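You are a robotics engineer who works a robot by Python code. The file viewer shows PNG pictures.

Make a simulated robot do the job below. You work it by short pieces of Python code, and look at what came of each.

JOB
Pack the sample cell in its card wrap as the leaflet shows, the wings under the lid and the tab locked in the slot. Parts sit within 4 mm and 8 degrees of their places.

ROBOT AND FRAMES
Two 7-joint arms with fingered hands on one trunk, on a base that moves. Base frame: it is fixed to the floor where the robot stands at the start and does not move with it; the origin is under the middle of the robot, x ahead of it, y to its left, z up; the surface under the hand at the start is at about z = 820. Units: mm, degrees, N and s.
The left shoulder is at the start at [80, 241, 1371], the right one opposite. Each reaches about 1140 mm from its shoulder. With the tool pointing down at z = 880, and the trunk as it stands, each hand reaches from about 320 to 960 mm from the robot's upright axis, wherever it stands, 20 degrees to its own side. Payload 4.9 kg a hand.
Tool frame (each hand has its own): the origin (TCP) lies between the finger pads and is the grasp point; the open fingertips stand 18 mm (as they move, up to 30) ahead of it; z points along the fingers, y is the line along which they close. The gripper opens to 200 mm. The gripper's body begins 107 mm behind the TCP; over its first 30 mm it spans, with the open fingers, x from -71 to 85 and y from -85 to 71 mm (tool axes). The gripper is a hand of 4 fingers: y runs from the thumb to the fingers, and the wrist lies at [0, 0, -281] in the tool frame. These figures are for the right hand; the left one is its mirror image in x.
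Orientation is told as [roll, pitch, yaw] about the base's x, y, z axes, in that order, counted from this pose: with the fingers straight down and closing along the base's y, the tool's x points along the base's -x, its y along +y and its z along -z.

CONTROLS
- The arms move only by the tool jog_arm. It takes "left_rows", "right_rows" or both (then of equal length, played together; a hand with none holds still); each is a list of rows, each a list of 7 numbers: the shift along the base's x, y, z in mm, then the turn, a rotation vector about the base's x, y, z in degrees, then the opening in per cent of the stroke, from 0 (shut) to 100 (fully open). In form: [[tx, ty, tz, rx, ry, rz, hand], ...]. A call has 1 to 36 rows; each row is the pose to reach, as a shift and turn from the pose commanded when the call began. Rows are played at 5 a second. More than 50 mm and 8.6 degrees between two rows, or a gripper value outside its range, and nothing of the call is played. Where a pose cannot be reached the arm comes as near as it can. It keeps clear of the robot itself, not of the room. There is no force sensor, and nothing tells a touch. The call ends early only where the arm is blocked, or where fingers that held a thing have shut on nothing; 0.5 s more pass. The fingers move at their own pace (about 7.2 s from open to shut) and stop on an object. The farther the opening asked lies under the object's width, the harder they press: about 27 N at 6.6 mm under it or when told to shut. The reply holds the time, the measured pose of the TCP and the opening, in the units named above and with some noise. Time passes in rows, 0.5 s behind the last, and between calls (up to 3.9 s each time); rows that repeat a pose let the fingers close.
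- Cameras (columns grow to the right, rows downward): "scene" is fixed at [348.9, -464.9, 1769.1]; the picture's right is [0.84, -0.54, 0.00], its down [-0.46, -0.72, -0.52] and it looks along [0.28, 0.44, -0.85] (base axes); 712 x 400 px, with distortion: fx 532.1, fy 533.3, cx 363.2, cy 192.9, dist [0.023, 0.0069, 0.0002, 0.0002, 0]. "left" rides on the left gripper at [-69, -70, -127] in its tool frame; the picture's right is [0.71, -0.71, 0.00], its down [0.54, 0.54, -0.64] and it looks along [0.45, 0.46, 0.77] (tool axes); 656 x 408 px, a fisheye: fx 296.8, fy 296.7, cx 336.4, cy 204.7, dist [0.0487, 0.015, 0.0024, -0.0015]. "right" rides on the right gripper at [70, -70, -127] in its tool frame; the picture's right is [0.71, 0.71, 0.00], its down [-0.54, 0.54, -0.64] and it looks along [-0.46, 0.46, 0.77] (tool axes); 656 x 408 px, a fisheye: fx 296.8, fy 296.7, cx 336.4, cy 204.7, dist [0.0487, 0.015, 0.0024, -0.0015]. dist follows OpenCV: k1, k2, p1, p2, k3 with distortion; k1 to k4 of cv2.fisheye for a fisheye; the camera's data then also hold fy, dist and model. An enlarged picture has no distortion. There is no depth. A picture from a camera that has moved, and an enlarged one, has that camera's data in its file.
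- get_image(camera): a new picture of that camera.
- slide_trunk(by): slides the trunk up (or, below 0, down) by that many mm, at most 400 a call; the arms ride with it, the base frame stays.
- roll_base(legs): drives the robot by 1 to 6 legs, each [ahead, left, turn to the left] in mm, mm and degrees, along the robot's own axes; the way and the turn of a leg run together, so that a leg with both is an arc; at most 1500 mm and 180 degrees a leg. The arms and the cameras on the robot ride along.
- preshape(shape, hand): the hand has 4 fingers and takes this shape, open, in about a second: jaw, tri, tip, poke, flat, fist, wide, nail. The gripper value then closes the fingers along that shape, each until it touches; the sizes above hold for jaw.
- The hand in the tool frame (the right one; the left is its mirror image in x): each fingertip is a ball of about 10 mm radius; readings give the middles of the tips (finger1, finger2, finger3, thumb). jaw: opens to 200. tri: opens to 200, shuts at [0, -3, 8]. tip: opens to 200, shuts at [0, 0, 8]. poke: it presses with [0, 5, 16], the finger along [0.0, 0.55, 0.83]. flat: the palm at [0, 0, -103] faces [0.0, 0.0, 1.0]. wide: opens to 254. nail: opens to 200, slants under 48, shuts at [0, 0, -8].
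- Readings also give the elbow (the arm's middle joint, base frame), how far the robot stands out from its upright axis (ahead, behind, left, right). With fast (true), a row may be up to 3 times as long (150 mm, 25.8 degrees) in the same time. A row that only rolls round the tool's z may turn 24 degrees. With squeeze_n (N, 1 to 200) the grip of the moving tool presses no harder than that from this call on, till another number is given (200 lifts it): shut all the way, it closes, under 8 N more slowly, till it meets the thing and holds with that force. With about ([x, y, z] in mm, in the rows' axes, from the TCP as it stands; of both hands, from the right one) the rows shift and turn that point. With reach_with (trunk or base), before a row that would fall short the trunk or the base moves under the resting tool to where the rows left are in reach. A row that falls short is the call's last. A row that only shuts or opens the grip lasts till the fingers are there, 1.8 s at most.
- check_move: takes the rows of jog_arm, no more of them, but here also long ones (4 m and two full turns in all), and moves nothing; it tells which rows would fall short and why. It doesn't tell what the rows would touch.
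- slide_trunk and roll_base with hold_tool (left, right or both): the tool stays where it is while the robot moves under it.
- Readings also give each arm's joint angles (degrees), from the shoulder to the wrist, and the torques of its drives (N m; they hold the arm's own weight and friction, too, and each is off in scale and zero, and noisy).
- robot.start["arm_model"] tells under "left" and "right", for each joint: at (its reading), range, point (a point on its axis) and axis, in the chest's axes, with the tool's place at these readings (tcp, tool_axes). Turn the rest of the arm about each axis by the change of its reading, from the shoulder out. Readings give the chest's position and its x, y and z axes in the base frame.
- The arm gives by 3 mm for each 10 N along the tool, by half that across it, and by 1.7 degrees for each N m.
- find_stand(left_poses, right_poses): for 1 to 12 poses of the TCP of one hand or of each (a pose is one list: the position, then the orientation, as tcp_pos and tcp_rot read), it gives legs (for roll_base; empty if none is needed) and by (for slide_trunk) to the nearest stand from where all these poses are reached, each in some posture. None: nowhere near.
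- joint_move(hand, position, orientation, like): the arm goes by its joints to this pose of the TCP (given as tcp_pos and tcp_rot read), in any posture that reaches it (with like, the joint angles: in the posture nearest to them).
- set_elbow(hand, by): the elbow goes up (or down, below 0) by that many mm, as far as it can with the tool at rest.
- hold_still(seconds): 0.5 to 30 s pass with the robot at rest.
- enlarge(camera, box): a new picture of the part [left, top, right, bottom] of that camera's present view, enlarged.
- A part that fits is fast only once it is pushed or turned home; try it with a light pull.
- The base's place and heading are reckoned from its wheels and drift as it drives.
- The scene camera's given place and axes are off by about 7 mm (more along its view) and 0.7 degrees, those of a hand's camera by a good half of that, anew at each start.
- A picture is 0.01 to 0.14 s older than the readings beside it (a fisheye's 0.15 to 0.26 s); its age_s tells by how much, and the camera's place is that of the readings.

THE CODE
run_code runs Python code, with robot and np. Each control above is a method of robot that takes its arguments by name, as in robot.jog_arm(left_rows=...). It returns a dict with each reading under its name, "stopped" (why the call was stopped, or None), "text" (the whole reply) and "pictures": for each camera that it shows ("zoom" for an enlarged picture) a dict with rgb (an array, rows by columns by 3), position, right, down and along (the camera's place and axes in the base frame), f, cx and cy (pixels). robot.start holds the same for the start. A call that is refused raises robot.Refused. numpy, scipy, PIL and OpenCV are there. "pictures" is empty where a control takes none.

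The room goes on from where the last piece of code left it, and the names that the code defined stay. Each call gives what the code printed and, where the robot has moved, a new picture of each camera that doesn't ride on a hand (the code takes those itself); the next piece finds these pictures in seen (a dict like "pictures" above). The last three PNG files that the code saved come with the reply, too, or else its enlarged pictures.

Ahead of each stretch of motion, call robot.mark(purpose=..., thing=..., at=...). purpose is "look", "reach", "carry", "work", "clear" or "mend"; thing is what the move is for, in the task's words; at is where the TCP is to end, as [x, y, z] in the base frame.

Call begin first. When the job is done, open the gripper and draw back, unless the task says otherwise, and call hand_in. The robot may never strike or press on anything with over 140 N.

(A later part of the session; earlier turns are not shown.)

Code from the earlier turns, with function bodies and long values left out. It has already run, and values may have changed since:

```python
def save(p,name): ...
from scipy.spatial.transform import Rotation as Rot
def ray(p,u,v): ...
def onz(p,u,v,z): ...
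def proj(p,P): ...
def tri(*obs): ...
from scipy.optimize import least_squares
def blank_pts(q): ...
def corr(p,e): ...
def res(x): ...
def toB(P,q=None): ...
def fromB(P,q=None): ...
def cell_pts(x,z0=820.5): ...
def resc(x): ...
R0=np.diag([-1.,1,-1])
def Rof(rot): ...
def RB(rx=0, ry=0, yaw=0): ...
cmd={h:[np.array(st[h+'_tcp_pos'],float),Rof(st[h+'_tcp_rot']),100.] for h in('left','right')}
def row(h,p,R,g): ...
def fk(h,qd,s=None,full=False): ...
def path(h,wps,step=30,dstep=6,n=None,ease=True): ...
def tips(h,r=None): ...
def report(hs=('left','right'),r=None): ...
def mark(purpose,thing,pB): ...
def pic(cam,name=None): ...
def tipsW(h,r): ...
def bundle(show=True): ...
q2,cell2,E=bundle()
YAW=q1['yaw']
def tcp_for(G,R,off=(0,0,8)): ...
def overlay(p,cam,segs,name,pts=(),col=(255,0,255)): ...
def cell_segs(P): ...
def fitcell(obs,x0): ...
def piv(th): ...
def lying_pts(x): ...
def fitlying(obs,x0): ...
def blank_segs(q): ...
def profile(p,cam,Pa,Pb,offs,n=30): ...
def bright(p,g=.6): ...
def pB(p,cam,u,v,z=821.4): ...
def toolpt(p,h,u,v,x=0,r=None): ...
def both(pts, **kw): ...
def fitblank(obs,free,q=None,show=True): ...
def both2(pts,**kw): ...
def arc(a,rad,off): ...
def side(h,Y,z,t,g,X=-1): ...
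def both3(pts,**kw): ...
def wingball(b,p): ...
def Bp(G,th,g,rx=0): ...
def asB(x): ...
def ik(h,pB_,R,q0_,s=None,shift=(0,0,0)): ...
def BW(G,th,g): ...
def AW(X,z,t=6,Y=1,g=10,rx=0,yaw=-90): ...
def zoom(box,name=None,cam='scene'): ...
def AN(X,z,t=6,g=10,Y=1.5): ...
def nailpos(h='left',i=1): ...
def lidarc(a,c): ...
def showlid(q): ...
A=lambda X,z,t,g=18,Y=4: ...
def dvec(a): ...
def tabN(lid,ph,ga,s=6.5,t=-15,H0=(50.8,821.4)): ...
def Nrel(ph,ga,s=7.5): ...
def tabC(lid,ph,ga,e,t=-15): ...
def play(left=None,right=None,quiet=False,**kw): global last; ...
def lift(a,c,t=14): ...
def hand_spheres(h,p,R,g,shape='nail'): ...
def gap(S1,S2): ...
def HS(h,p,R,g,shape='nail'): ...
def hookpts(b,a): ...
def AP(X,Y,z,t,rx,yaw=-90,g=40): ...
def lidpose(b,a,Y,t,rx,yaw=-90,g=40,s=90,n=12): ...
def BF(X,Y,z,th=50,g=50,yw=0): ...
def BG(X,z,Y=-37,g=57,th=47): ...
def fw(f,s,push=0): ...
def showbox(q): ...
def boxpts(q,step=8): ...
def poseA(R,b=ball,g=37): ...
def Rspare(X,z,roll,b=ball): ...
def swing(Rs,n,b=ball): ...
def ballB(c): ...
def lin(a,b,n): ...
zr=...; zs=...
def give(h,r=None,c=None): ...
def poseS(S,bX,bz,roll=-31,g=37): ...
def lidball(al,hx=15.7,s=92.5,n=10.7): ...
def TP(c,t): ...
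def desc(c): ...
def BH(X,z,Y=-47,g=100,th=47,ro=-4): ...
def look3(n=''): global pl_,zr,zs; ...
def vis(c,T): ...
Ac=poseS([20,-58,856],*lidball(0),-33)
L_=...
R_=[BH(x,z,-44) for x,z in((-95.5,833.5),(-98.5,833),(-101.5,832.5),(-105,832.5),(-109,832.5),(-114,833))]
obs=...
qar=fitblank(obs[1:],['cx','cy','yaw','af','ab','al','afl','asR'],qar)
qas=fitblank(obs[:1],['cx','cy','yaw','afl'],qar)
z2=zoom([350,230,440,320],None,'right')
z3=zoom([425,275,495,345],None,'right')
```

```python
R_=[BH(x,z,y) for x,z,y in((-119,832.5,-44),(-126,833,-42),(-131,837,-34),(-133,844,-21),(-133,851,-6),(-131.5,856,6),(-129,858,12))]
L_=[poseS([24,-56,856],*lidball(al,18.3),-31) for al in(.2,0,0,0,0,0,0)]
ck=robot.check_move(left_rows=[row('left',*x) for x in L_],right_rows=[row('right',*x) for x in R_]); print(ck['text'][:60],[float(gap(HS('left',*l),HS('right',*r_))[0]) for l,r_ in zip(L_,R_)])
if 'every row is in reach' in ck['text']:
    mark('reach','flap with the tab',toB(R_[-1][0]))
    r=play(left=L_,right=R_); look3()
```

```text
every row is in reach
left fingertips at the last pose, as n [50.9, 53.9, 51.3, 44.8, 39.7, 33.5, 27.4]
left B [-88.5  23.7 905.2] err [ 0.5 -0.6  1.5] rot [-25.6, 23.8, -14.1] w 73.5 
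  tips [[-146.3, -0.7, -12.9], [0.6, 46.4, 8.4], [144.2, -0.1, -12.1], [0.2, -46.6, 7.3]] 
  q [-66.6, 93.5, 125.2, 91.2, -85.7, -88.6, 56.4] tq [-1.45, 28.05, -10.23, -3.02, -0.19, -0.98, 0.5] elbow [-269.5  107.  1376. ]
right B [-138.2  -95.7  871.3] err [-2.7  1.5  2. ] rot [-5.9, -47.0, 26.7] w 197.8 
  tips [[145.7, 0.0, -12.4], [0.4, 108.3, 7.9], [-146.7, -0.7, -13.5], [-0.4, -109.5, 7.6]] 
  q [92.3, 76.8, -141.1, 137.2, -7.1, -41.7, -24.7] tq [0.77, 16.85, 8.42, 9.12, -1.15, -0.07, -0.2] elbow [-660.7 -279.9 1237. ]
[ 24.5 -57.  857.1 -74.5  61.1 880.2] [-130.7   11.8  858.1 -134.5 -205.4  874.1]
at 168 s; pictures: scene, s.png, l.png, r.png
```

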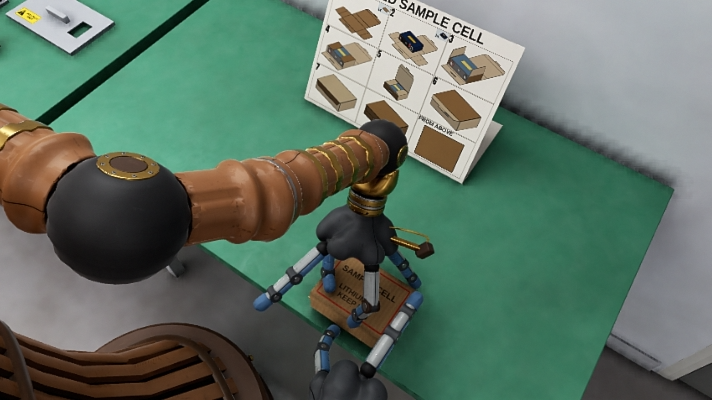

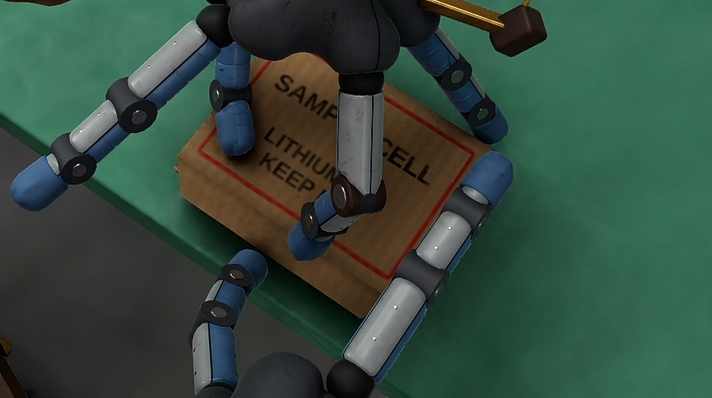

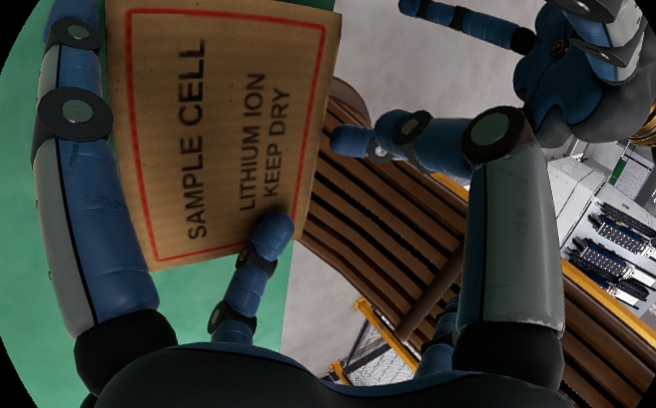

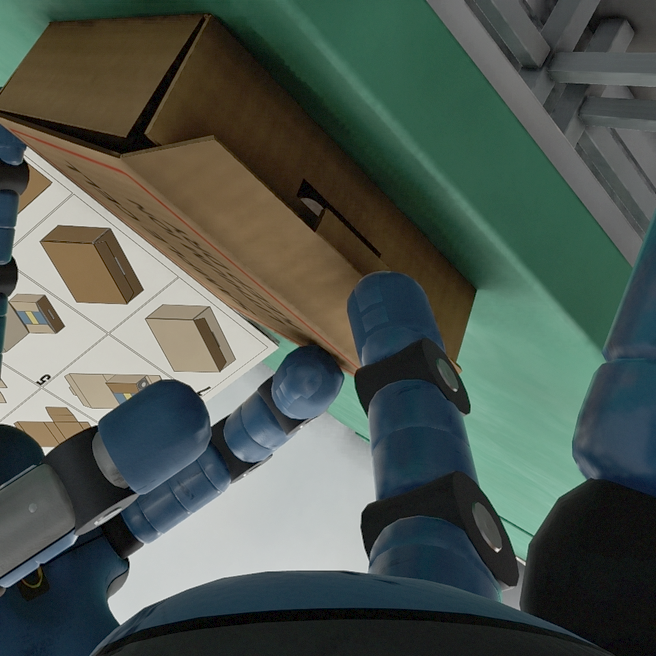

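```python
z2=zoom([380,205,440,265],None,'right'); save(bright(z2,.5),'r.png')
z3=zoom([295,155,395,245],None,'right'); save(bright(z3,.5),'r2.png')
```

```text
at 168 s; pictures: r.png, r2.png
```

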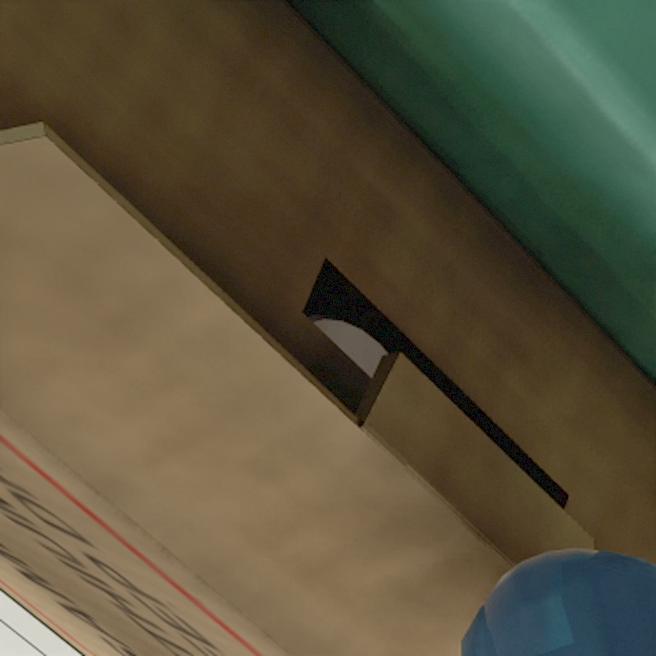

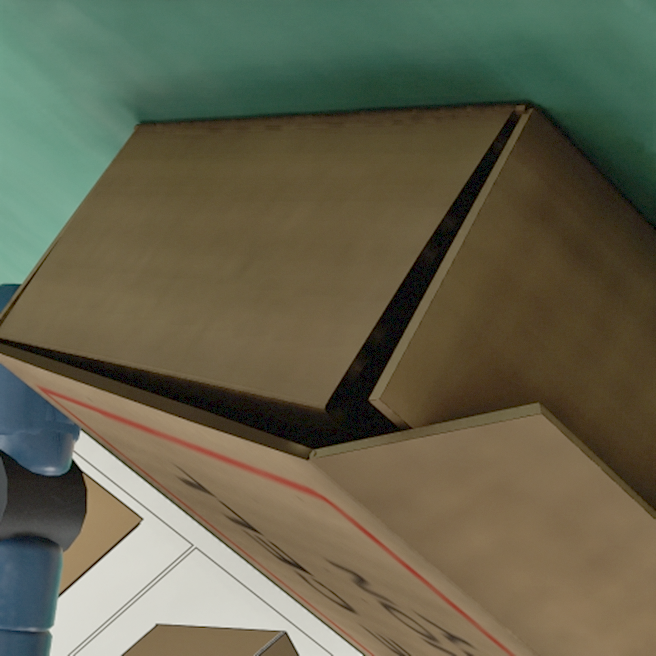

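```python
T0=dict(X=-42,Y=9.7,Z=820.5,yaw=0,rx=0,ry=0,t=1.9,D=106.5,W=155.2,Hf=42.1,sl0=18.9,sl1=24.9,slW=44.1,Hs=41.65,Ds=103.8,Hb=45.9,Ll=110.56,Lf=22.63,Lt=8.9,fW=130.9,tW0=39,tW1=33.5,af=80,ab=91,al=88,afl=60,at=72,asR=93,asL=93)
SG=dict(X=8,Y=8,Z=2,yaw=3,rx=.5,ry=.5,t=.3,D=.7,W=.7,Hf=.8,sl0=.8,sl1=.8,slW=.8,Hs=.8,Ds=.8,Hb=.8,Ll=.8,Lf=.8,Lt=.8,fW=1,tW0=1,tW1=1,af=30,ab=3,al=30,afl=40,at=40,asR=20,asL=20)
def thick(q):
    P={}; h=q['t']/2
    def put(nm,s,z,a,w,sx):
        for S,sg in(('L',1),('R',-1)):
            for F,k in(('i',1),('o',-1)): P[nm+S+F]=[sx*(s-k*h*np.sin(a)),sg*w/2,z+k*h*np.cos(a)]
    a=np.radians(q['af'])
    for nm,l,w in(('F0',0,q['W']),('si',q['sl0'],q['slW']),('so',q['sl1'],q['slW']),('F1',q['Hf'],q['W'])): put(nm,q['D']/2+l*np.cos(a),l*np.sin(a),a,w,-1)
    s,z,a=q['D']/2,0,0
    for nm,l,an,w0,w1 in(('B',q['Hb'],q['ab'],q['W'],q['W']),('L',q['Ll'],q['al'],q['W'],q['W']),('P',q['Lf'],q['afl'],q['W'],q['fW']),('T',q['Lt'],q['at'],q['tW0'],q['tW1'])):
        a+=np.radians(an); put(nm+'0',s,z,a,w0,1); s+=l*np.cos(a); z+=l*np.sin(a); put(nm+'1',s,z,a,w1,1)
    for S,sg in(('L',1),('R',-1)):
        a=np.radians(q['as'+S])
        for j,l in((0,0),(1,q['Hs'])):
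            for F,g in(('F',-1),('B',1)): P['S%d%s%s'%(j,S,F)]=[g*q['Ds']/2,sg*(q['W']/2+l*np.cos(a)+h*np.sin(a)),l*np.sin(a)-h*np.cos(a)]
    return {k:np.array(v) for k,v in P.items()}
def thickW(q):
    R=Rot.from_euler('xyz',[q['rx'],q['ry'],q['yaw']],degrees=True); P=thick(q); A=fromB(R.apply(np.array(list(P.values())))+[q['X'],q['Y'],q['Z']]); return dict(zip(P,A))
def fitthick(obs,T=None,SG=SG):
    T=T or T0; ks=list(SG)
    def res(v):
        q=dict(T); q.update(zip(ks,v)); P=thickW(q); r=[]
        for cam,p,d,sg in obs: r+=list((proj(corr(p,E[cam]),[P[k] for k in d])-np.array(list(d.values()))).ravel()/sg)
        return np.r_[r,[(q[k]-T[k])/SG[k] for k in ks]]
    s=least_squares(res,[T[k] for k in ks]); q=dict(T); q.update(zip(ks,s.x)); print({k:round(float(v),1) for k,v in q.items()}); print('res',s.fun[:-len(ks)]); return q
def tabrel(q):
    P=thick(q); a=np.radians(q['af']); d=np.array([-np.cos(a),0,np.sin(a)]); n=np.array([np.sin(a),0,np.cos(a)]); o=P['F0Ro']
    return {k:(round(float((P[k]-o)@n),1),round(float((P[k]-o)@d),1)) for k in('T1Ri','T1Ro','T0Ri','T0Ro','P0Ri')}
obsT=[('right',z2,dict(P1Ri=(44,122),P1Ro=(46,135),siRo=(326,258),soRo=(303,311),siLo=(569,496),T0Ro=(364,424),T1Ro=(400,351),T1Ri=(386,354),T1Lo=(593,539)),2),
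 ('right',z3,dict(S0RB=(139,126),S0RF=(513,110),S1RF=(326,411),F0Ro=(533,111),F0Ri=(524,112),F1Ro=(381,403),F1Ri=(370,400),L1Ro=(310,458),P0Ro=(316,457),P1Ri=(540,403),P1Ro=(541,413)),2),
 ('right',zr,dict(F0Lo=(477,290)),2)]
T1=fitthick(obsT); print(tabrel(T1), 'h',thick(T1)['L1Ri'][2]-thick(T1)['L0Ri'][2])
for afl,af in((65,81.5),(70,83),(75,84.5),(80,85.5),(85,86.5),(90,87.5)): print(afl,tabrel(dict(T1,afl=afl,af=af)))
```

```text
{'X': -41.6, 'Y': 9.7, 'Z': 820.0, 'yaw': -0.4, 'rx': -0.2, 'ry': -0.2, 't': 1.7, 'D': 107.2, 'W': 155.4, 'Hf': 41.2, 'sl0': 17.4, 'sl1': 23.6, 'slW': 44.2, 'Hs': 41.9, 'Ds': 103.5, 'Hb': 45.9, 'Ll': 110.5, 'Lf': 21.2, 'Lt': 9.2, 'fW': 130.9, 'tW0': 39.1, 'tW1': 34.1, 'af': 78.0, 'ab': 90.2, 'al': 89.0, 'afl': 51.6, 'at': 60.9, 'asR': 92.8, 'asL': 93.0}
res [-0.6  0.4 -0.2  0.  -0.6  0.1 -0.2  0.4 -0.5  0.   1.  -1.   0.4  0.3
 -0.4  0.   0.1 -0.2  0.7  0.3  0.5 -1.4  0.1 -0.1  0.2 -0.6 -0.4  0.3
  0.2 -0.6  0.6  1.4  0.   0.1 -0.6 -0.1 -0.2  0.3  0.4  0.1 -0.5  0.8]
{'T1Ri': (-6.8, 25.0), 'T1Ro': (-8.5, 24.7), 'T0Ri': (-8.3, 34.1), 'T0Ro': (-10.0, 33.8), 'P0Ri': (7.9, 46.5)} h 1.6358559612735846
65 {'T1Ri': (-2.6, 22.1), 'T1Ro': (-4.1, 21.3), 'T0Ri': (-6.8, 30.4), 'T0Ro': (-8.3, 29.6), 'P0Ri': (5.2, 47.0)}
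70 {'T1Ri': (-0.9, 21.5), 'T1Ro': (-2.4, 20.6), 'T0Ri': (-6.0, 29.3), 'T0Ro': (-7.4, 28.4), 'P0Ri': (4.0, 47.2)}
75 {'T1Ri': (0.8, 21.3), 'T1Ro': (-0.5, 20.2), 'T0Ri': (-5.1, 28.4), 'T0Ro': (-6.4, 27.3), 'P0Ri': (2.8, 47.3)}
80 {'T1Ri': (2.7, 21.3), 'T1Ro': (1.5, 20.1), 'T0Ri': (-3.9, 27.8), 'T0Ro': (-5.1, 26.6), 'P0Ri': (2.0, 47.4)}
85 {'T1Ri': (4.6, 21.6), 'T1Ro': (3.6, 20.3), 'T0Ri': (-2.6, 27.4), 'T0Ro': (-3.7, 26.0), 'P0Ri': (1.1, 47.5)}
90 {'T1Ri': (6.5, 22.2), 'T1Ro': (5.6, 20.8), 'T0Ri': (-1.3, 27.2), 'T0Ro': (-2.2, 25.7), 'P0Ri': (0.3, 47.6)}
at 168 s; pictures: none, as the robot has not moved
```

```python
R_=[BH(x,z,14) for x,z in((-124,858),(-119,857.3),(-115.5,856),(-113,855),(-111,854.5))]
L_=[poseS([sx,-56,856],*lidball(0,18.3),-31) for sx in(23.3,22.5)]
mark('work','flap with the tab',toB(R_[-1][0]))
r=play(left=L_,right=R_); print(tips('left')[[0,1]].ravel(),tips('right')[1])
zr=zoom([290,150,490,330],None,'right'); save(bright(zr),'r0.png')
z2=zoom([375,210,435,270],None,'right'); save(bright(z2,.5),'r.png')
z3=zoom([285,150,385,240],None,'right'); save(bright(z3,.5),'r2.png')
```

```text
left B [-90.2  25.3 905. ] err [-0.7 -0.4  1.3] rot [-25.8, 23.4, -14.8] w 73.6 
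  tips [[-146.3, -0.7, -12.9], [0.1, 46.5, 8.8], [144.2, -0.1, -12.1], [0.2, -46.6, 7.3]] 
  q [-66.8, 93.5, 125.1, 91.6, -85.6, -88.5, 55.5] tq [-0.08, 27.99, -11.27, -3.36, -0.34, -0.79, 0.3] elbow [-278.2  110.8 1372.4]
right B [-121.3  -95.7  867.9] err [-3.8 -0.5  2.1] rot [-5.9, -47.0, 27.0] w 199.6 
  tips [[145.7, 0.0, -12.4], [0.6, 109.4, 8.0], [-146.7, -0.7, -13.5], [-0.4, -109.5, 7.6]] 
  q [89.8, 75.8, -139.7, 135.8, -5.9, -42.4, -24.7] tq [-0.13, 17.36, 9.44, 8.94, -1.16, -0.02, -0.05] elbow [-642.8 -285.6 1230.7]
[ 22.  -56.9 857.8 -75.5  62.1 879.2] [-114.4   12.9  854.4]
at 170 s; pictures: scene, r0.png, r.png, r2.png
```

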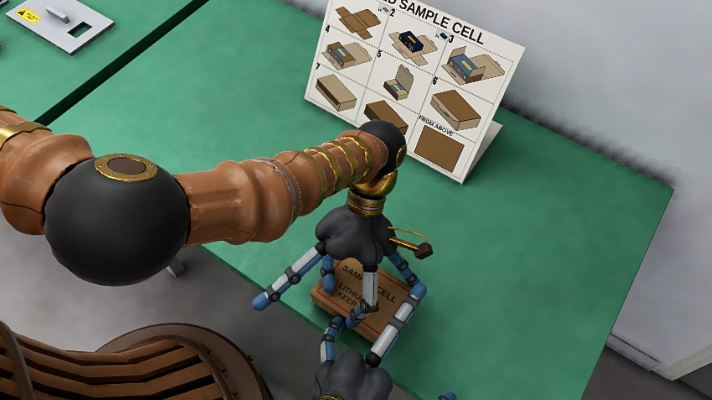

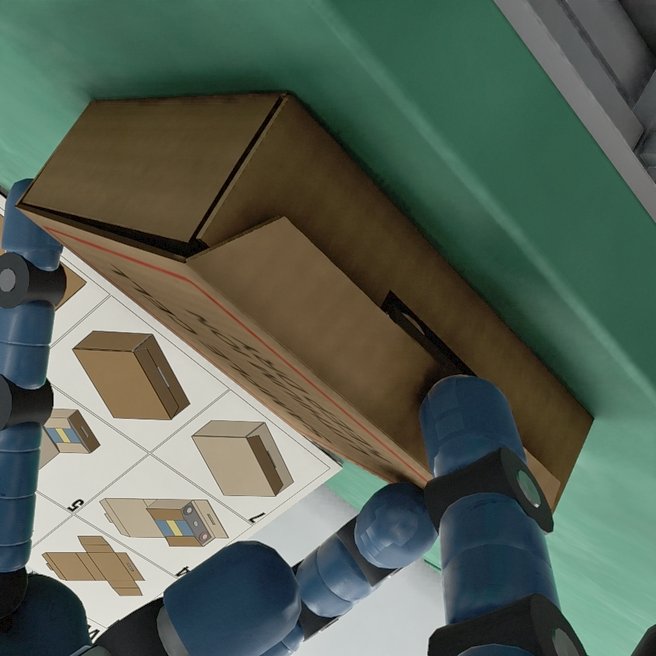

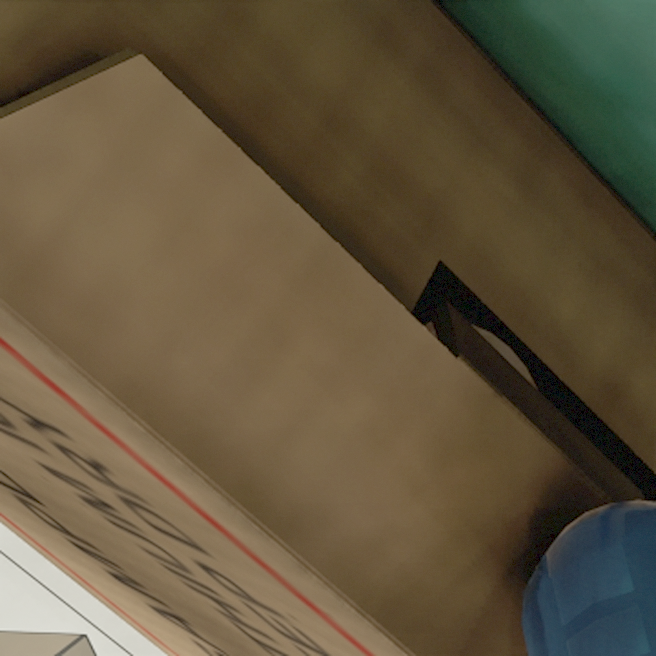

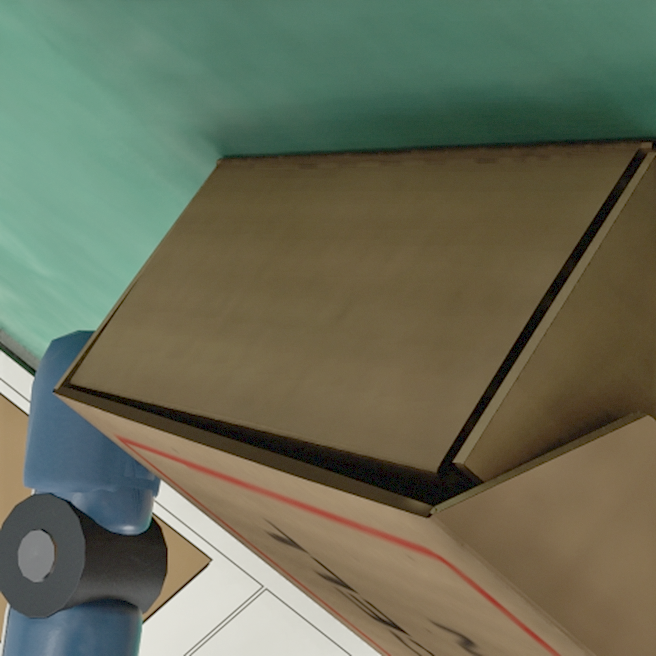

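```python
obsT2=[('right',z2,dict(P1Ri=(127,49),P1Ro=(142,54),siRo=(440,260),soRo=(413,313),T0Ro=(462,358),T1Ro=(449,302),T1Ri=(436,308)),2),
 ('right',z3,dict(S0RB=(222,160),S0RF=(638,149),S1RF=(438,470),S1RB=(72,385),F1Ro=(465,466),F1Ri=(454,462),L1Ro=(428,516),P0Ro=(436,517),P1Ri=(637,412),P1Ro=(645,415),L0Ro=(56,393)),2),
 ('right',zr,dict(F0Lo=(594,418)),2)]
T2=fitthick(obsT2,T1); print(tabrel(T2), 'h',thick(T2)['L1Ri'][2]-thick(T2)['L0Ri'][2])
```

```text
{'X': -41.5, 'Y': 10.0, 'Z': 821.8, 'yaw': -0.4, 'rx': -0.4, 'ry': -0.2, 't': 1.6, 'D': 107.6, 'W': 155.7, 'Hf': 40.9, 'sl0': 17.2, 'sl1': 22.9, 'slW': 43.6, 'Hs': 41.7, 'Ds': 103.8, 'Hb': 43.7, 'Ll': 110.2, 'Lf': 21.7, 'Lt': 9.2, 'fW': 131.7, 'tW0': 38.5, 'tW1': 34.1, 'af': 86.2, 'ab': 91.1, 'al': 87.4, 'afl': 81.4, 'at': 60.7, 'asR': 92.4, 'asL': 93.0}
res [ 0.5  0.3 -2.   0.2 -0.   0.1 -0.5 -0.1  0.3 -0.7  0.4 -0.7 -0.3  0.7
  0.6  0.4  0.4 -1.7 -0.4  0.6  0.6 -0.7 -0.3 -0.5  0.7  0.9  0.2  1.3
  0.  -1.3  0.8  0.   0.7  0.3 -0.6  0.8 -0.7  0.6]
{'T1Ri': (2.5, 19.9), 'T1Ro': (1.4, 18.7), 'T0Ri': (-4.2, 26.2), 'T0Ro': (-5.3, 25.0), 'P0Ri': (1.1, 46.4)} h 2.7611541885497815
at 170 s; pictures: none, as the robot has not moved
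```

```python
R_=[BH(x,z,14) for x,z in((-110,853.5),(-108,852.3),(-106,851.3),(-104,850.7),(-102,850.5))]
L_=[poseS([22,-56,855],-74.5,z,-31) for z in(876,874,872,870.5,869.5)]
mark('work','tab into the slot',toB(R_[-1][0]))
r=play(left=L_,right=R_); print(tips('left')[[0,1]].ravel(),tips('right')[1])
zr=zoom([280,150,480,330],None,'right'); save(bright(zr),'r0.png')
z2=zoom([375,215,435,275],None,'right'); save(bright(z2,.5),'r.png')
z3=zoom([285,155,385,245],None,'right'); save(bright(z3,.5),'r2.png')
```

```text
left B [-89.2  27.8 901.1] err [ 1.6 -0.3  5. ] rot [-26.0, 20.8, -15.0] w 72.5 
  tips [[-146.3, -0.7, -12.9], [1.4, 44.9, 7.0], [144.2, -0.1, -12.1], [0.2, -46.6, 7.3]] 
  q [-67.8, 93.5, 125.1, 93.7, -83.6, -86.8, 52.8] tq [-1.39, 25.67, -9.81, -3.48, -0.06, -0.51, 0.45] elbow [-282.6  111.3 1374.4]
right B [-113.1  -93.6  866.2] err [-4.6  1.6  4.4] rot [-5.2, -46.9, 27.7] w 199.7 
  tips [[145.7, 0.0, -12.4], [1.9, 111.2, 8.9], [-146.7, -0.7, -13.5], [-0.4, -109.5, 7.6]] 
  q [88.3, 76.1, -139.1, 134.5, -4.8, -40.8, -24.7] tq [-1.13, 15.89, 11.32, 8.16, -1.49, 0.16, 0.45] elbow [-633.2 -289.6 1233.5]
[ 24.3 -56.  860.3 -74.2  63.5 877.3] [-108.7   16.9  851.9]
at 171 s; pictures: scene, r0.png, r.png, r2.png
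```

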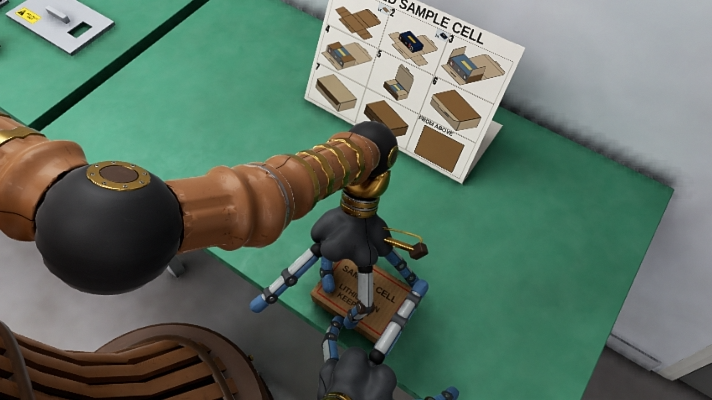

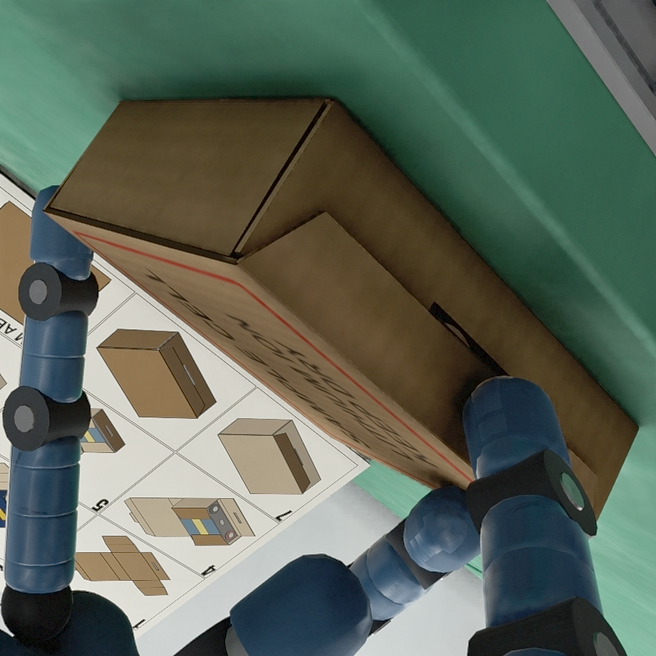

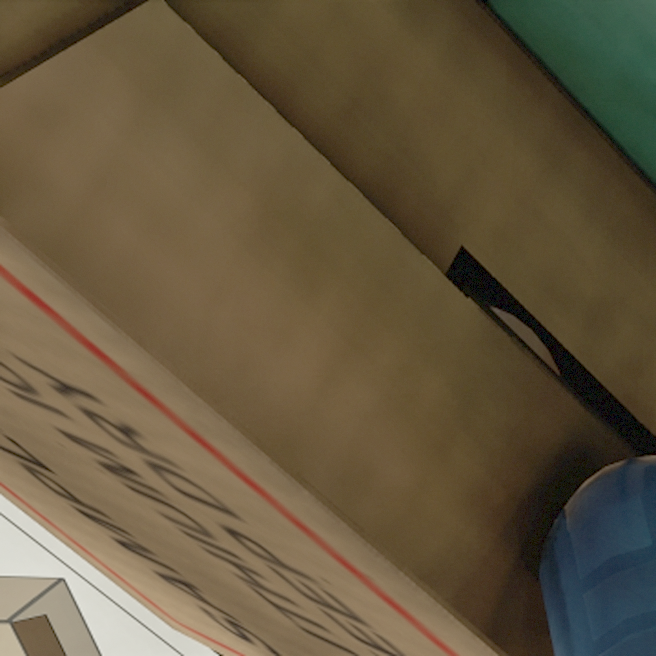

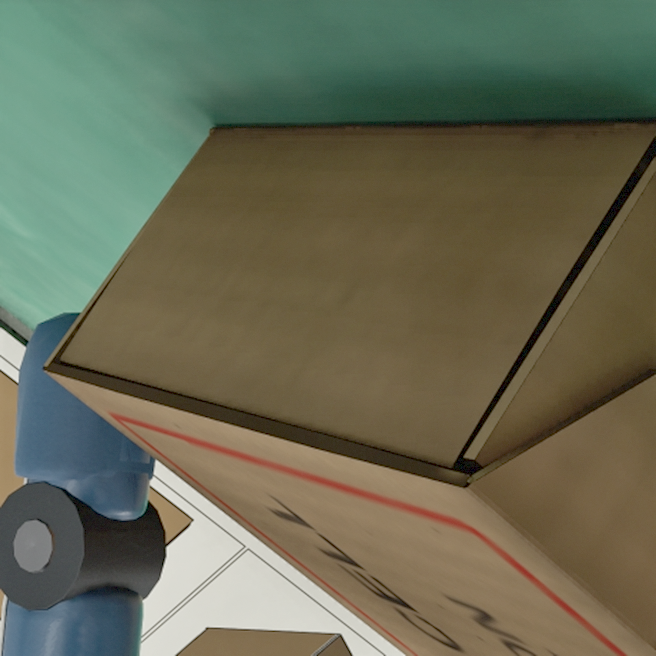

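```python
R_=[BH(x,z,14) for x,z in((-100,850.3),(-98,850.3))]
L_=[poseS([20.5,-56,855],-75.5,z,-31) for z in(868.5,868)]
mark('work','tab into the slot',toB(R_[-1][0]))
r=play(left=L_,right=R_,quiet=True); print(tips('left')[[0,1]].ravel(),tips('right')[1])
zr0=zoom([280,150,480,330],None,'right'); save(bright(zr0),'r00.png')
R_=[BH(x,z,14) for x,z in((-102,850.7),(-107,851.3),(-113,852),(-119,852),(-123,852))]
L_=[poseS([sx,-56,855.5],-74.5,z,-31) for sx,z in((21.5,868.5),(23,869),(24,869.5))]
mark('clear','flap with the tab',toB(R_[-1][0]))
r=play(left=L_,right=R_); print(tips('left')[[0,1]].ravel(),tips('right')[1])
zr=zoom([280,150,480,330],None,'right'); save(bright(zr),'r0.png')
z2=zoom([375,210,435,270],None,'right'); save(bright(z2,.5),'r.png')
```

```text
[ 23.6 -56.7 861.8 -73.5  62.1 877.3] [-107.9   16.7  850.9]
left B [-88.7  25.3 900.8] err [ 1.6 -1.1  4.6] rot [-26.3, 20.8, -14.6] w 74.3 
  tips [[-146.3, -0.7, -12.9], [0.9, 46.2, 8.1], [144.2, -0.1, -12.1], [0.2, -46.6, 7.3]] 
  q [-67.8, 93.6, 125.0, 93.6, -83.4, -86.9, 53.2] tq [-0.98, 24.38, -10.2, -3.11, 0.17, 0.6, 0.37] elbow [-279.8  107.6 1373.1]
right B [-131.9  -94.1  866.9] err [-2.3  1.1  3.6] rot [-5.9, -47.1, 26.8] w 198.6 
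  tips [[145.7, 0.0, -12.4], [-1.0, 109.0, 8.5], [-146.7, -0.7, -13.5], [-0.4, -109.5, 7.6]] 
  q [91.5, 75.9, -141.0, 136.1, -7.3, -41.7, -24.7] tq [0.13, 16.66, 8.22, 9.06, -1.07, -0.04, -0.19] elbow [-651.3 -282.2 1232.1]
[ 25.5 -57.6 859.9 -73.7  61.6 875.2] [-123.1   14.1  854.3]
at 174 s; pictures: scene, r00.png, r0.png, r.png
```

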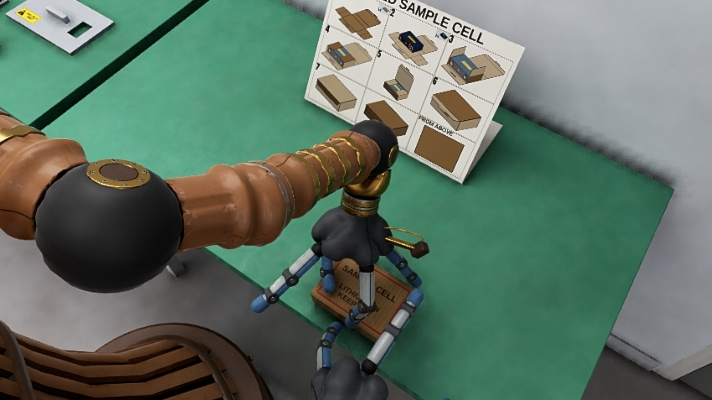

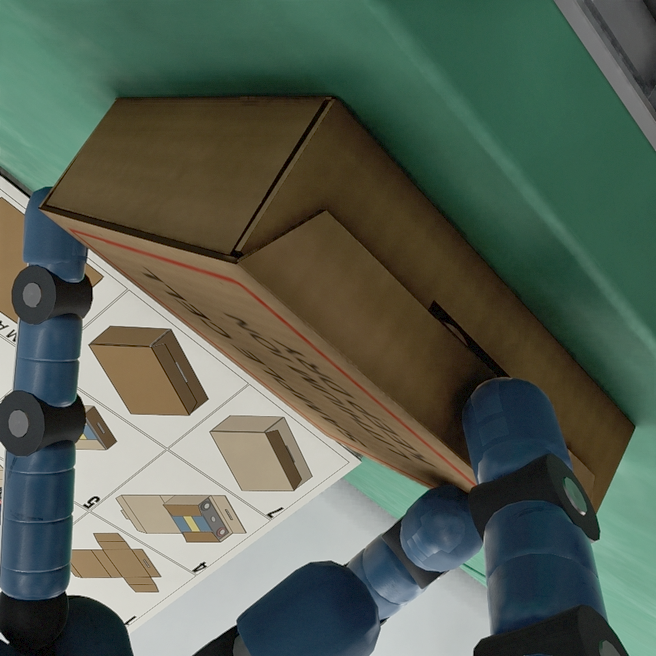

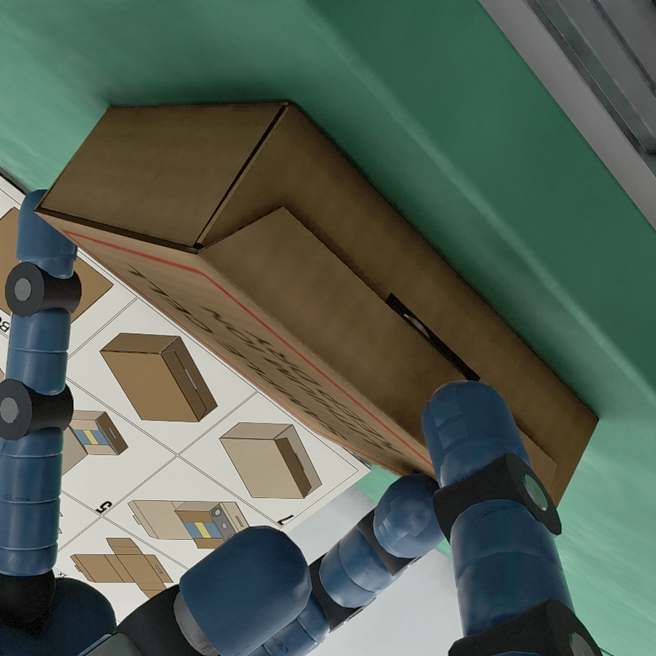

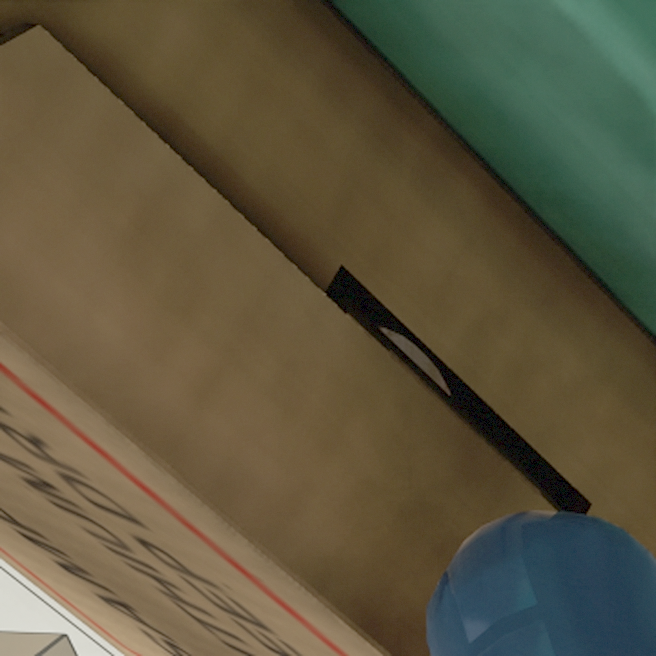

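```python
L_=[poseS([sx,-56,sz],-73.5,z,-31) for sx,sz,z in((25.5,857,872),(27,859,876),(28.5,861,880),(30,863,884))]
mark('clear','lid of the card wrap',toB(L_[-1][0]))
r=play(left=L_); print(tips('left')[[0,1]].ravel(),tips('right')[1])
zr=zoom([280,150,480,330],None,'right'); save(bright(zr),'r0.png')
zs=zoom([295,240,445,375],'s.png','scene'); pl_=pic('left','l.png')
```

```text
left B [-85.9  18.7 910.4] err [ 0.8 -0.6  0.6] rot [-26.1, 22.8, -11.7] w 74.5 
  tips [[-146.3, -0.7, -12.9], [-0.5, 47.6, 8.3], [144.2, -0.1, -12.1], [0.2, -46.6, 7.3]] 
  q [-67.1, 94.2, 124.9, 92.7, -83.8, -88.2, 57.1] tq [-1.6, 31.32, -12.48, -4.33, 0.11, -1.2, 0.47] elbow [-277.3  110.3 1379.7]
[ 31.  -57.5 864.7 -72.   56.8 884. ] [-124.    14.   853.8]
at 176 s; pictures: scene, r0.png, s.png, l.png
```

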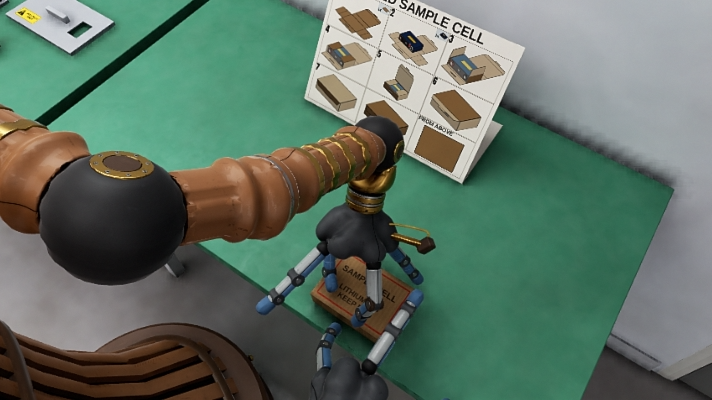

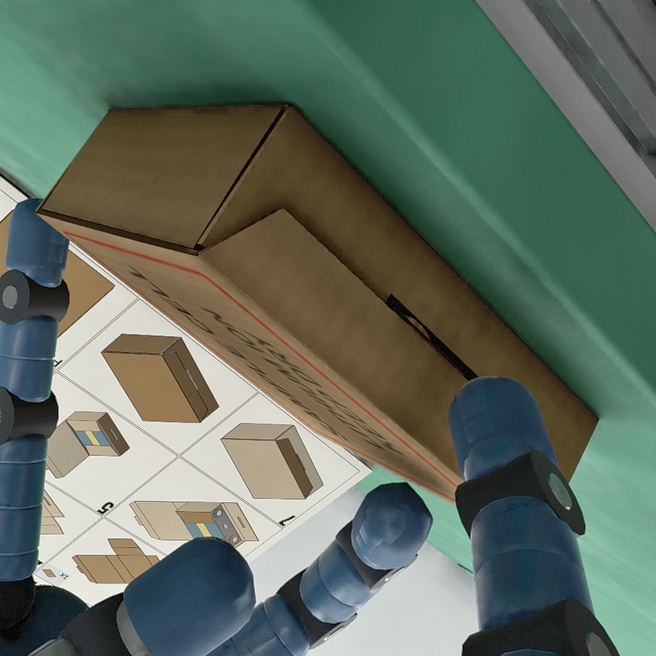

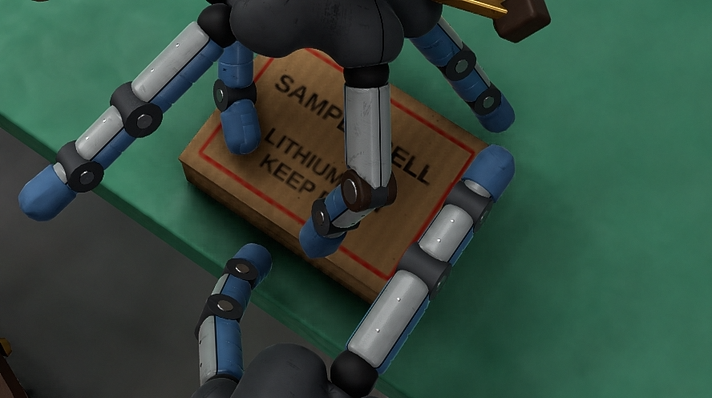

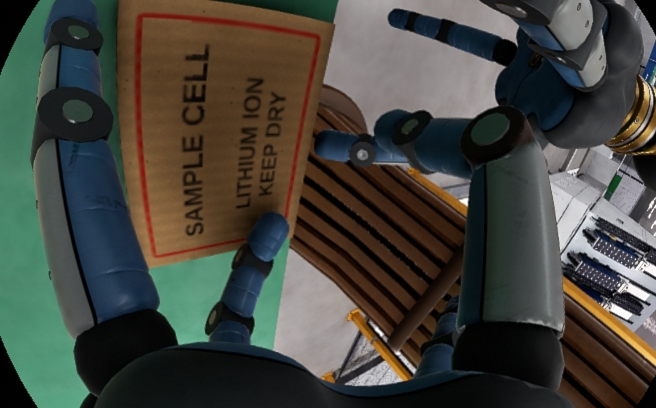

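```python
obsT3=[('right',zr,dict(S0RB=(110,110),F0Ro=(289,105),F0Lo=(599,419),L0Ro=(38,212),P0Ro=(200,253),P1Ro=(285,208),siRo=(392,293),S1RF=(194,246)),2),
       ('scene',zs,dict(P0Lo=(179,158),P1Lo=(187,178)),2)]
T3=fitthick(obsT3,dict(T2,afl=90,al=89,af=90))
print(toB(cmd['left'][0]),(Rot.from_euler('z',-YAW,degrees=True)*cmd['left'][1]).as_euler('xyz',degrees=True))
def seeL(c,P):
    A=c[1].as_matrix()@R0; C=c[0]+A@np.array([-69,-70,-127.]); M=np.array([[.71,-.71,0],[.54,.54,-.64],[.45,.46,.77]])@A.T; o=[]
    for p_ in P:
        v=M@(fromB(p_)-C); th=np.arctan2(np.hypot(*v[:2]),v[2]); o.append(np.array([336,205])+297*th*(1+.049*th*th)*v[:2]/np.hypot(*v[:2]))
    return toB(C),np.array(o).round().tolist()
PP=[(-95,88,840),(-53,78,840),(53,78,840)]
for pB_,R_c in(((-70,220,1000),RB(-25,15,-20)),((-70,220,1000),RB(-30,10,0)),((-60,240,1020),RB(-30,15,-10)),((-50,220,1020),RB(-25,25,-30))):
    c=(fromB(pB_),R_c,100); print(seeL(c,PP),np.degrees((R_c*cmd['left'][1].inv()).magnitude()))
```

```text
{'X': -40.7, 'Y': 11.9, 'Z': 820.3, 'yaw': 0.1, 'rx': -0.3, 'ry': -0.1, 't': 1.6, 'D': 107.6, 'W': 155.6, 'Hf': 40.9, 'sl0': 17.5, 'sl1': 22.9, 'slW': 43.5, 'Hs': 41.6, 'Ds': 103.9, 'Hb': 43.4, 'Ll': 110.2, 'Lf': 21.4, 'Lt': 9.2, 'fW': 132.9, 'tW0': 38.5, 'tW1': 34.1, 'af': 85.1, 'ab': 91.8, 'al': 88.2, 'afl': 84.9, 'at': 60.7, 'asR': 93.0, 'asL': 93.0}
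res [ 0.4  0.1  0.4  0.3 -0.4  0.1 -0.3  0.3 -0.2 -0.1  0.1  0.1  0.  -0.3
 -0.   0.1 -1.7 -1.   2.3  1.7]
[-86.7  19.3 909.8] [-26.4  23.2 -35.2]
(array([   6.4,  189.7, 1138. ]), [[336.0, 34.0], [303.0, 9.0], [201.0, -30.0]]) 23.054607769781146
(array([  22.2,  219.5, 1131.5]), [[352.0, 58.0], [332.0, 24.0], [255.0, -47.0]]) 36.50880831469673
(array([  30.7,  228.9, 1152.1]), [[341.0, 40.0], [316.0, 12.0], [233.0, -41.0]]) 28.612112856221685
(array([  33.2,  183.3, 1152.4]), [[306.0, 36.0], [271.0, 19.0], [169.0, 1.0]]) 17.146187918896718
at 176 s; pictures: none, as the robot has not moved
```

```python
L_=path('left',[((-80,32,955),None,50),((-70,225,1000),RB(-32,12,5),100)],n=13)
L_=[(p_,R_c,37 if i<1 else 100) for i,(p_,R_c,g_) in enumerate(L_)]
wp=[(-123,852,14)]*4+[(-118,852,19),(-112,852,24)]+lin([-112,852,25.5],[-67,852,13.8],6)+[(-64.5,852,13)]
R_=[BH(x_,z_,y_) for x_,z_,y_ in wp]
ck=robot.check_move(left_rows=[row('left',*c) for c in L_],right_rows=[row('right',*c) for c in R_]); print(ck['text'][:60],[float(gap(HS('left',l[0],l[1],min(100,37+3*i)),HS('right',*r_))[0]) for i,(l,r_) in enumerate(zip(L_,R_))])
print([TP(c,[-146,0,-13]).round().tolist() for c in L_])
if 'every row is in reach' in ck['text']:
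    mark('clear','card wrap',toB(L_[3][0]))
    mark('carry','packed card wrap',toB(R_[-1][0]))
    r=play(left=L_,right=R_); print(tips('right')[1])
    zr=zoom([280,150,480,330],None,'right'); save(bright(zr),'r0.png')
    zs=zoom([295,220,455,365],'s.png','scene'); pl_=pic('left','l.png')
```

```text
every row is in reach
left fingertips at the last pose, as n [27.7, 37.4, 47.1, 63.9, 76.5, 90.7, 101.8, 114.8, 129.8, 145.3, 160.1, 173.0, 183.4]
[[32.0, -53.0, 874.0], [34.0, -49.0, 888.0], [36.0, -44.0, 906.0], [43.0, -19.0, 915.0], [49.0, 11.0, 922.0], [55.0, 43.0, 930.0], [60.0, 76.0, 939.0], [65.0, 109.0, 947.0], [68.0, 141.0, 954.0], [71.0, 170.0, 961.0], [73.0, 196.0, 967.0], [74.0, 218.0, 972.0], [74.0, 234.0, 975.0]]
left B [ -70.5  225.2 1001.7] err [-0.5  0.2  1.7] rot [-31.3, 13.8, 24.8] w 199.6 
  tips [[-146.3, -0.7, -12.9], [0.4, 109.5, 9.4], [144.2, -0.1, -12.1], [0.0, -110.1, 8.2]] 
  q [-63.9, 105.3, 123.1, 140.8, -64.4, -90.5, 38.8] tq [-1.16, 21.44, -9.46, -0.14, 0.2, -1.14, 0.43] elbow [-251.3  122.  1465.9]
right B [-73.4 -94.4 866.2] err [-2.3  1.8  2.9] rot [-5.9, -46.9, 27.7] w 199.5 
  tips [[145.7, 0.0, -12.4], [0.9, 109.4, 8.7], [-146.7, -0.7, -13.5], [-0.4, -109.5, 7.6]] 
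  q [83.3, 74.3, -135.5, 132.0, -1.8, -43.7, -24.4] tq [0.55, 17.61, 11.8, 7.29, -1.63, -0.28, 0.27] elbow [-593.2 -294.  1223. ]
[-67.4  14.2 851.9]
at 179 s; pictures: scene, r0.png, s.png, l.png
```

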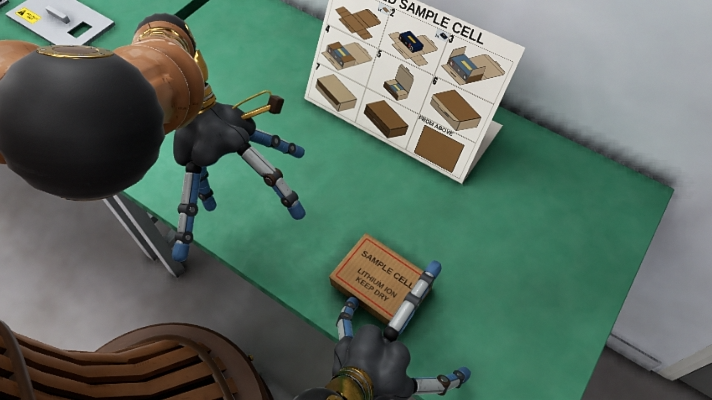

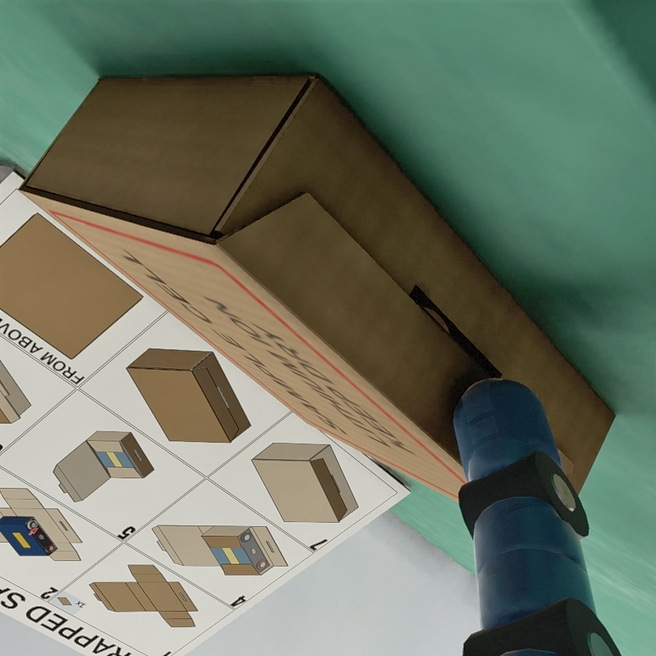

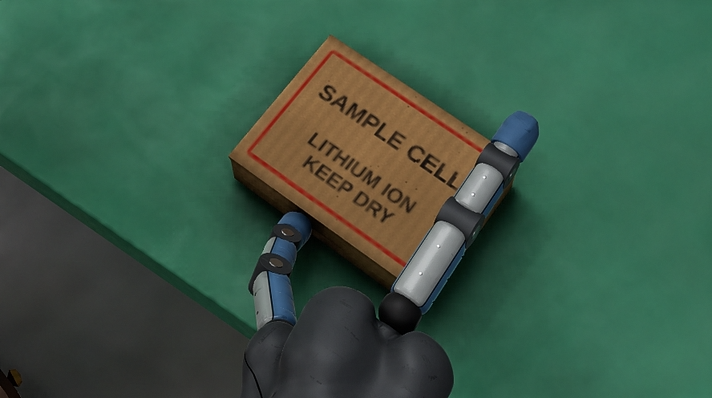

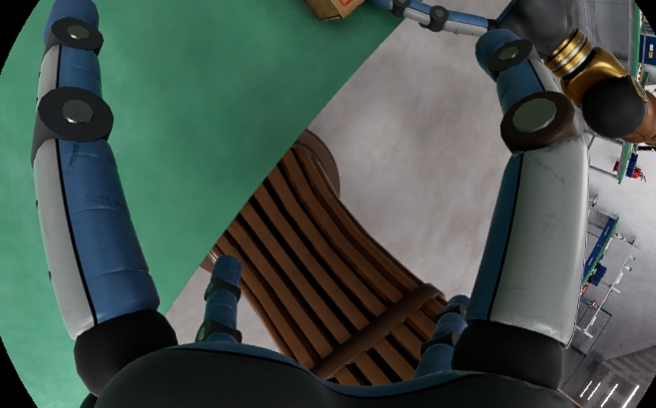

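```python
zl=zoom([295,0,375,50],None,'left'); save(bright(zl,.7),'l.png')
zf=zoom([300,55,500,185],'leaf.png','scene')
obsT4=[('right',zr,dict(S0RB=(101,77),S0RF=(308,78),F0Ro=(318,79),F0Lo=(617,415),L0Ro=(21,190),P0Ro=(217,244),P1Ro=(308,193),siRo=(416,285),S1RF=(212,234),F1Ro=(222,232),siLo=(502,375)),2),
       ('scene',zs,dict(P0Lo=(229,157),P1Lo=(237,178),L0Lo=(331,35)),2)]
T4=fitthick(obsT4,dict(T2,afl=90,al=89,af=90,X=0,Y=0)); print(tabrel(T4))
```

```text
{'X': -1.5, 'Y': -0.0, 'Z': 821.0, 'yaw': -2.8, 'rx': -0.5, 'ry': 0.1, 't': 1.6, 'D': 107.7, 'W': 155.0, 'Hf': 40.8, 'sl0': 17.6, 'sl1': 22.9, 'slW': 43.7, 'Hs': 41.2, 'Ds': 103.9, 'Hb': 43.6, 'Ll': 110.3, 'Lf': 21.4, 'Lt': 9.2, 'fW': 132.5, 'tW0': 38.5, 'tW1': 34.1, 'af': 86.9, 'ab': 90.6, 'al': 89.5, 'afl': 86.2, 'at': 60.7, 'asR': 93.0, 'asL': 93.0}
res [ 0.3  0.5  0.1 -0.5  0.2  0.  -0.5  0.1 -0.8 -0.3 -0.1 -0.1  0.3  0.1
  0.1  0.1 -0.2  0.2 -0.1 -0.   0.2 -0.4 -1.3 -1.   1.5  0.4 -1.5  0.2]
{'T1Ri': (5.3, 17.4), 'T1Ro': (4.4, 16.2), 'T0Ri': (-2.1, 22.9), 'T0Ro': (-3.0, 21.6), 'P0Ri': (0.8, 43.4)}
at 179 s; pictures: l.png, leaf.png
```

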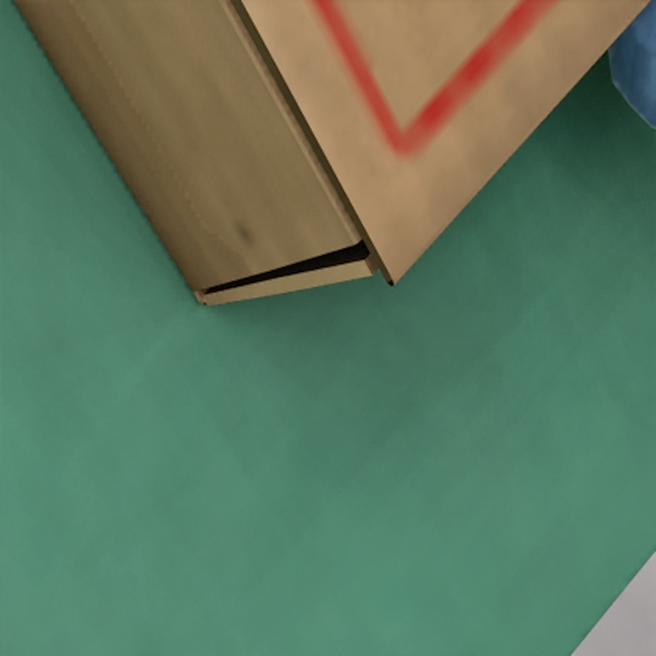

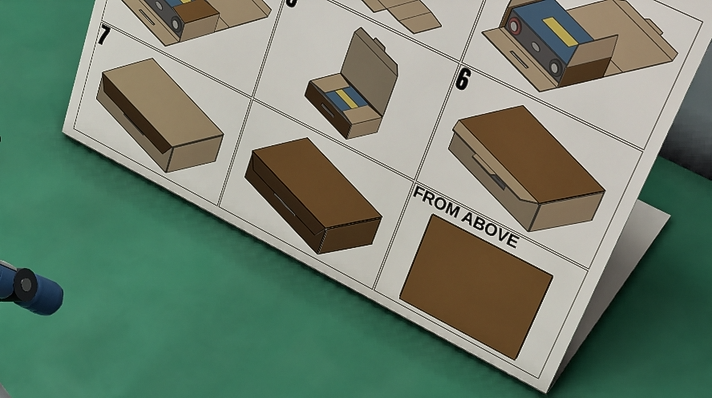

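```python
R_=[BH(x_,z_,13) for x_,z_ in((-64,854),(-63.5,857),(-63.3,859.5))]
mark('work','tab locked in the slot (light pull)',toB(R_[-1][0]))
r=play(right=R_); print(tips('right')[1])
zr=zoom([280,150,480,330],None,'right'); save(bright(zr),'r0.png')
```

```text
right B [-72.7 -95.  872.7] err [-2.9  1.2  1.9] rot [-6.1, -46.8, 27.6] w 199.4 
  tips [[145.7, 0.0, -12.4], [0.1, 108.2, 9.1], [-146.7, -0.7, -13.5], [-0.4, -109.5, 7.6]] 
  q [83.0, 75.1, -134.9, 132.7, -1.0, -44.2, -24.4] tq [0.12, 16.76, 11.54, 8.27, -1.69, 0.12, 0.33] elbow [-589.2 -300.5 1228.9]
[-65.6  12.4 858.6]
at 180 s; pictures: scene, r0.png
```

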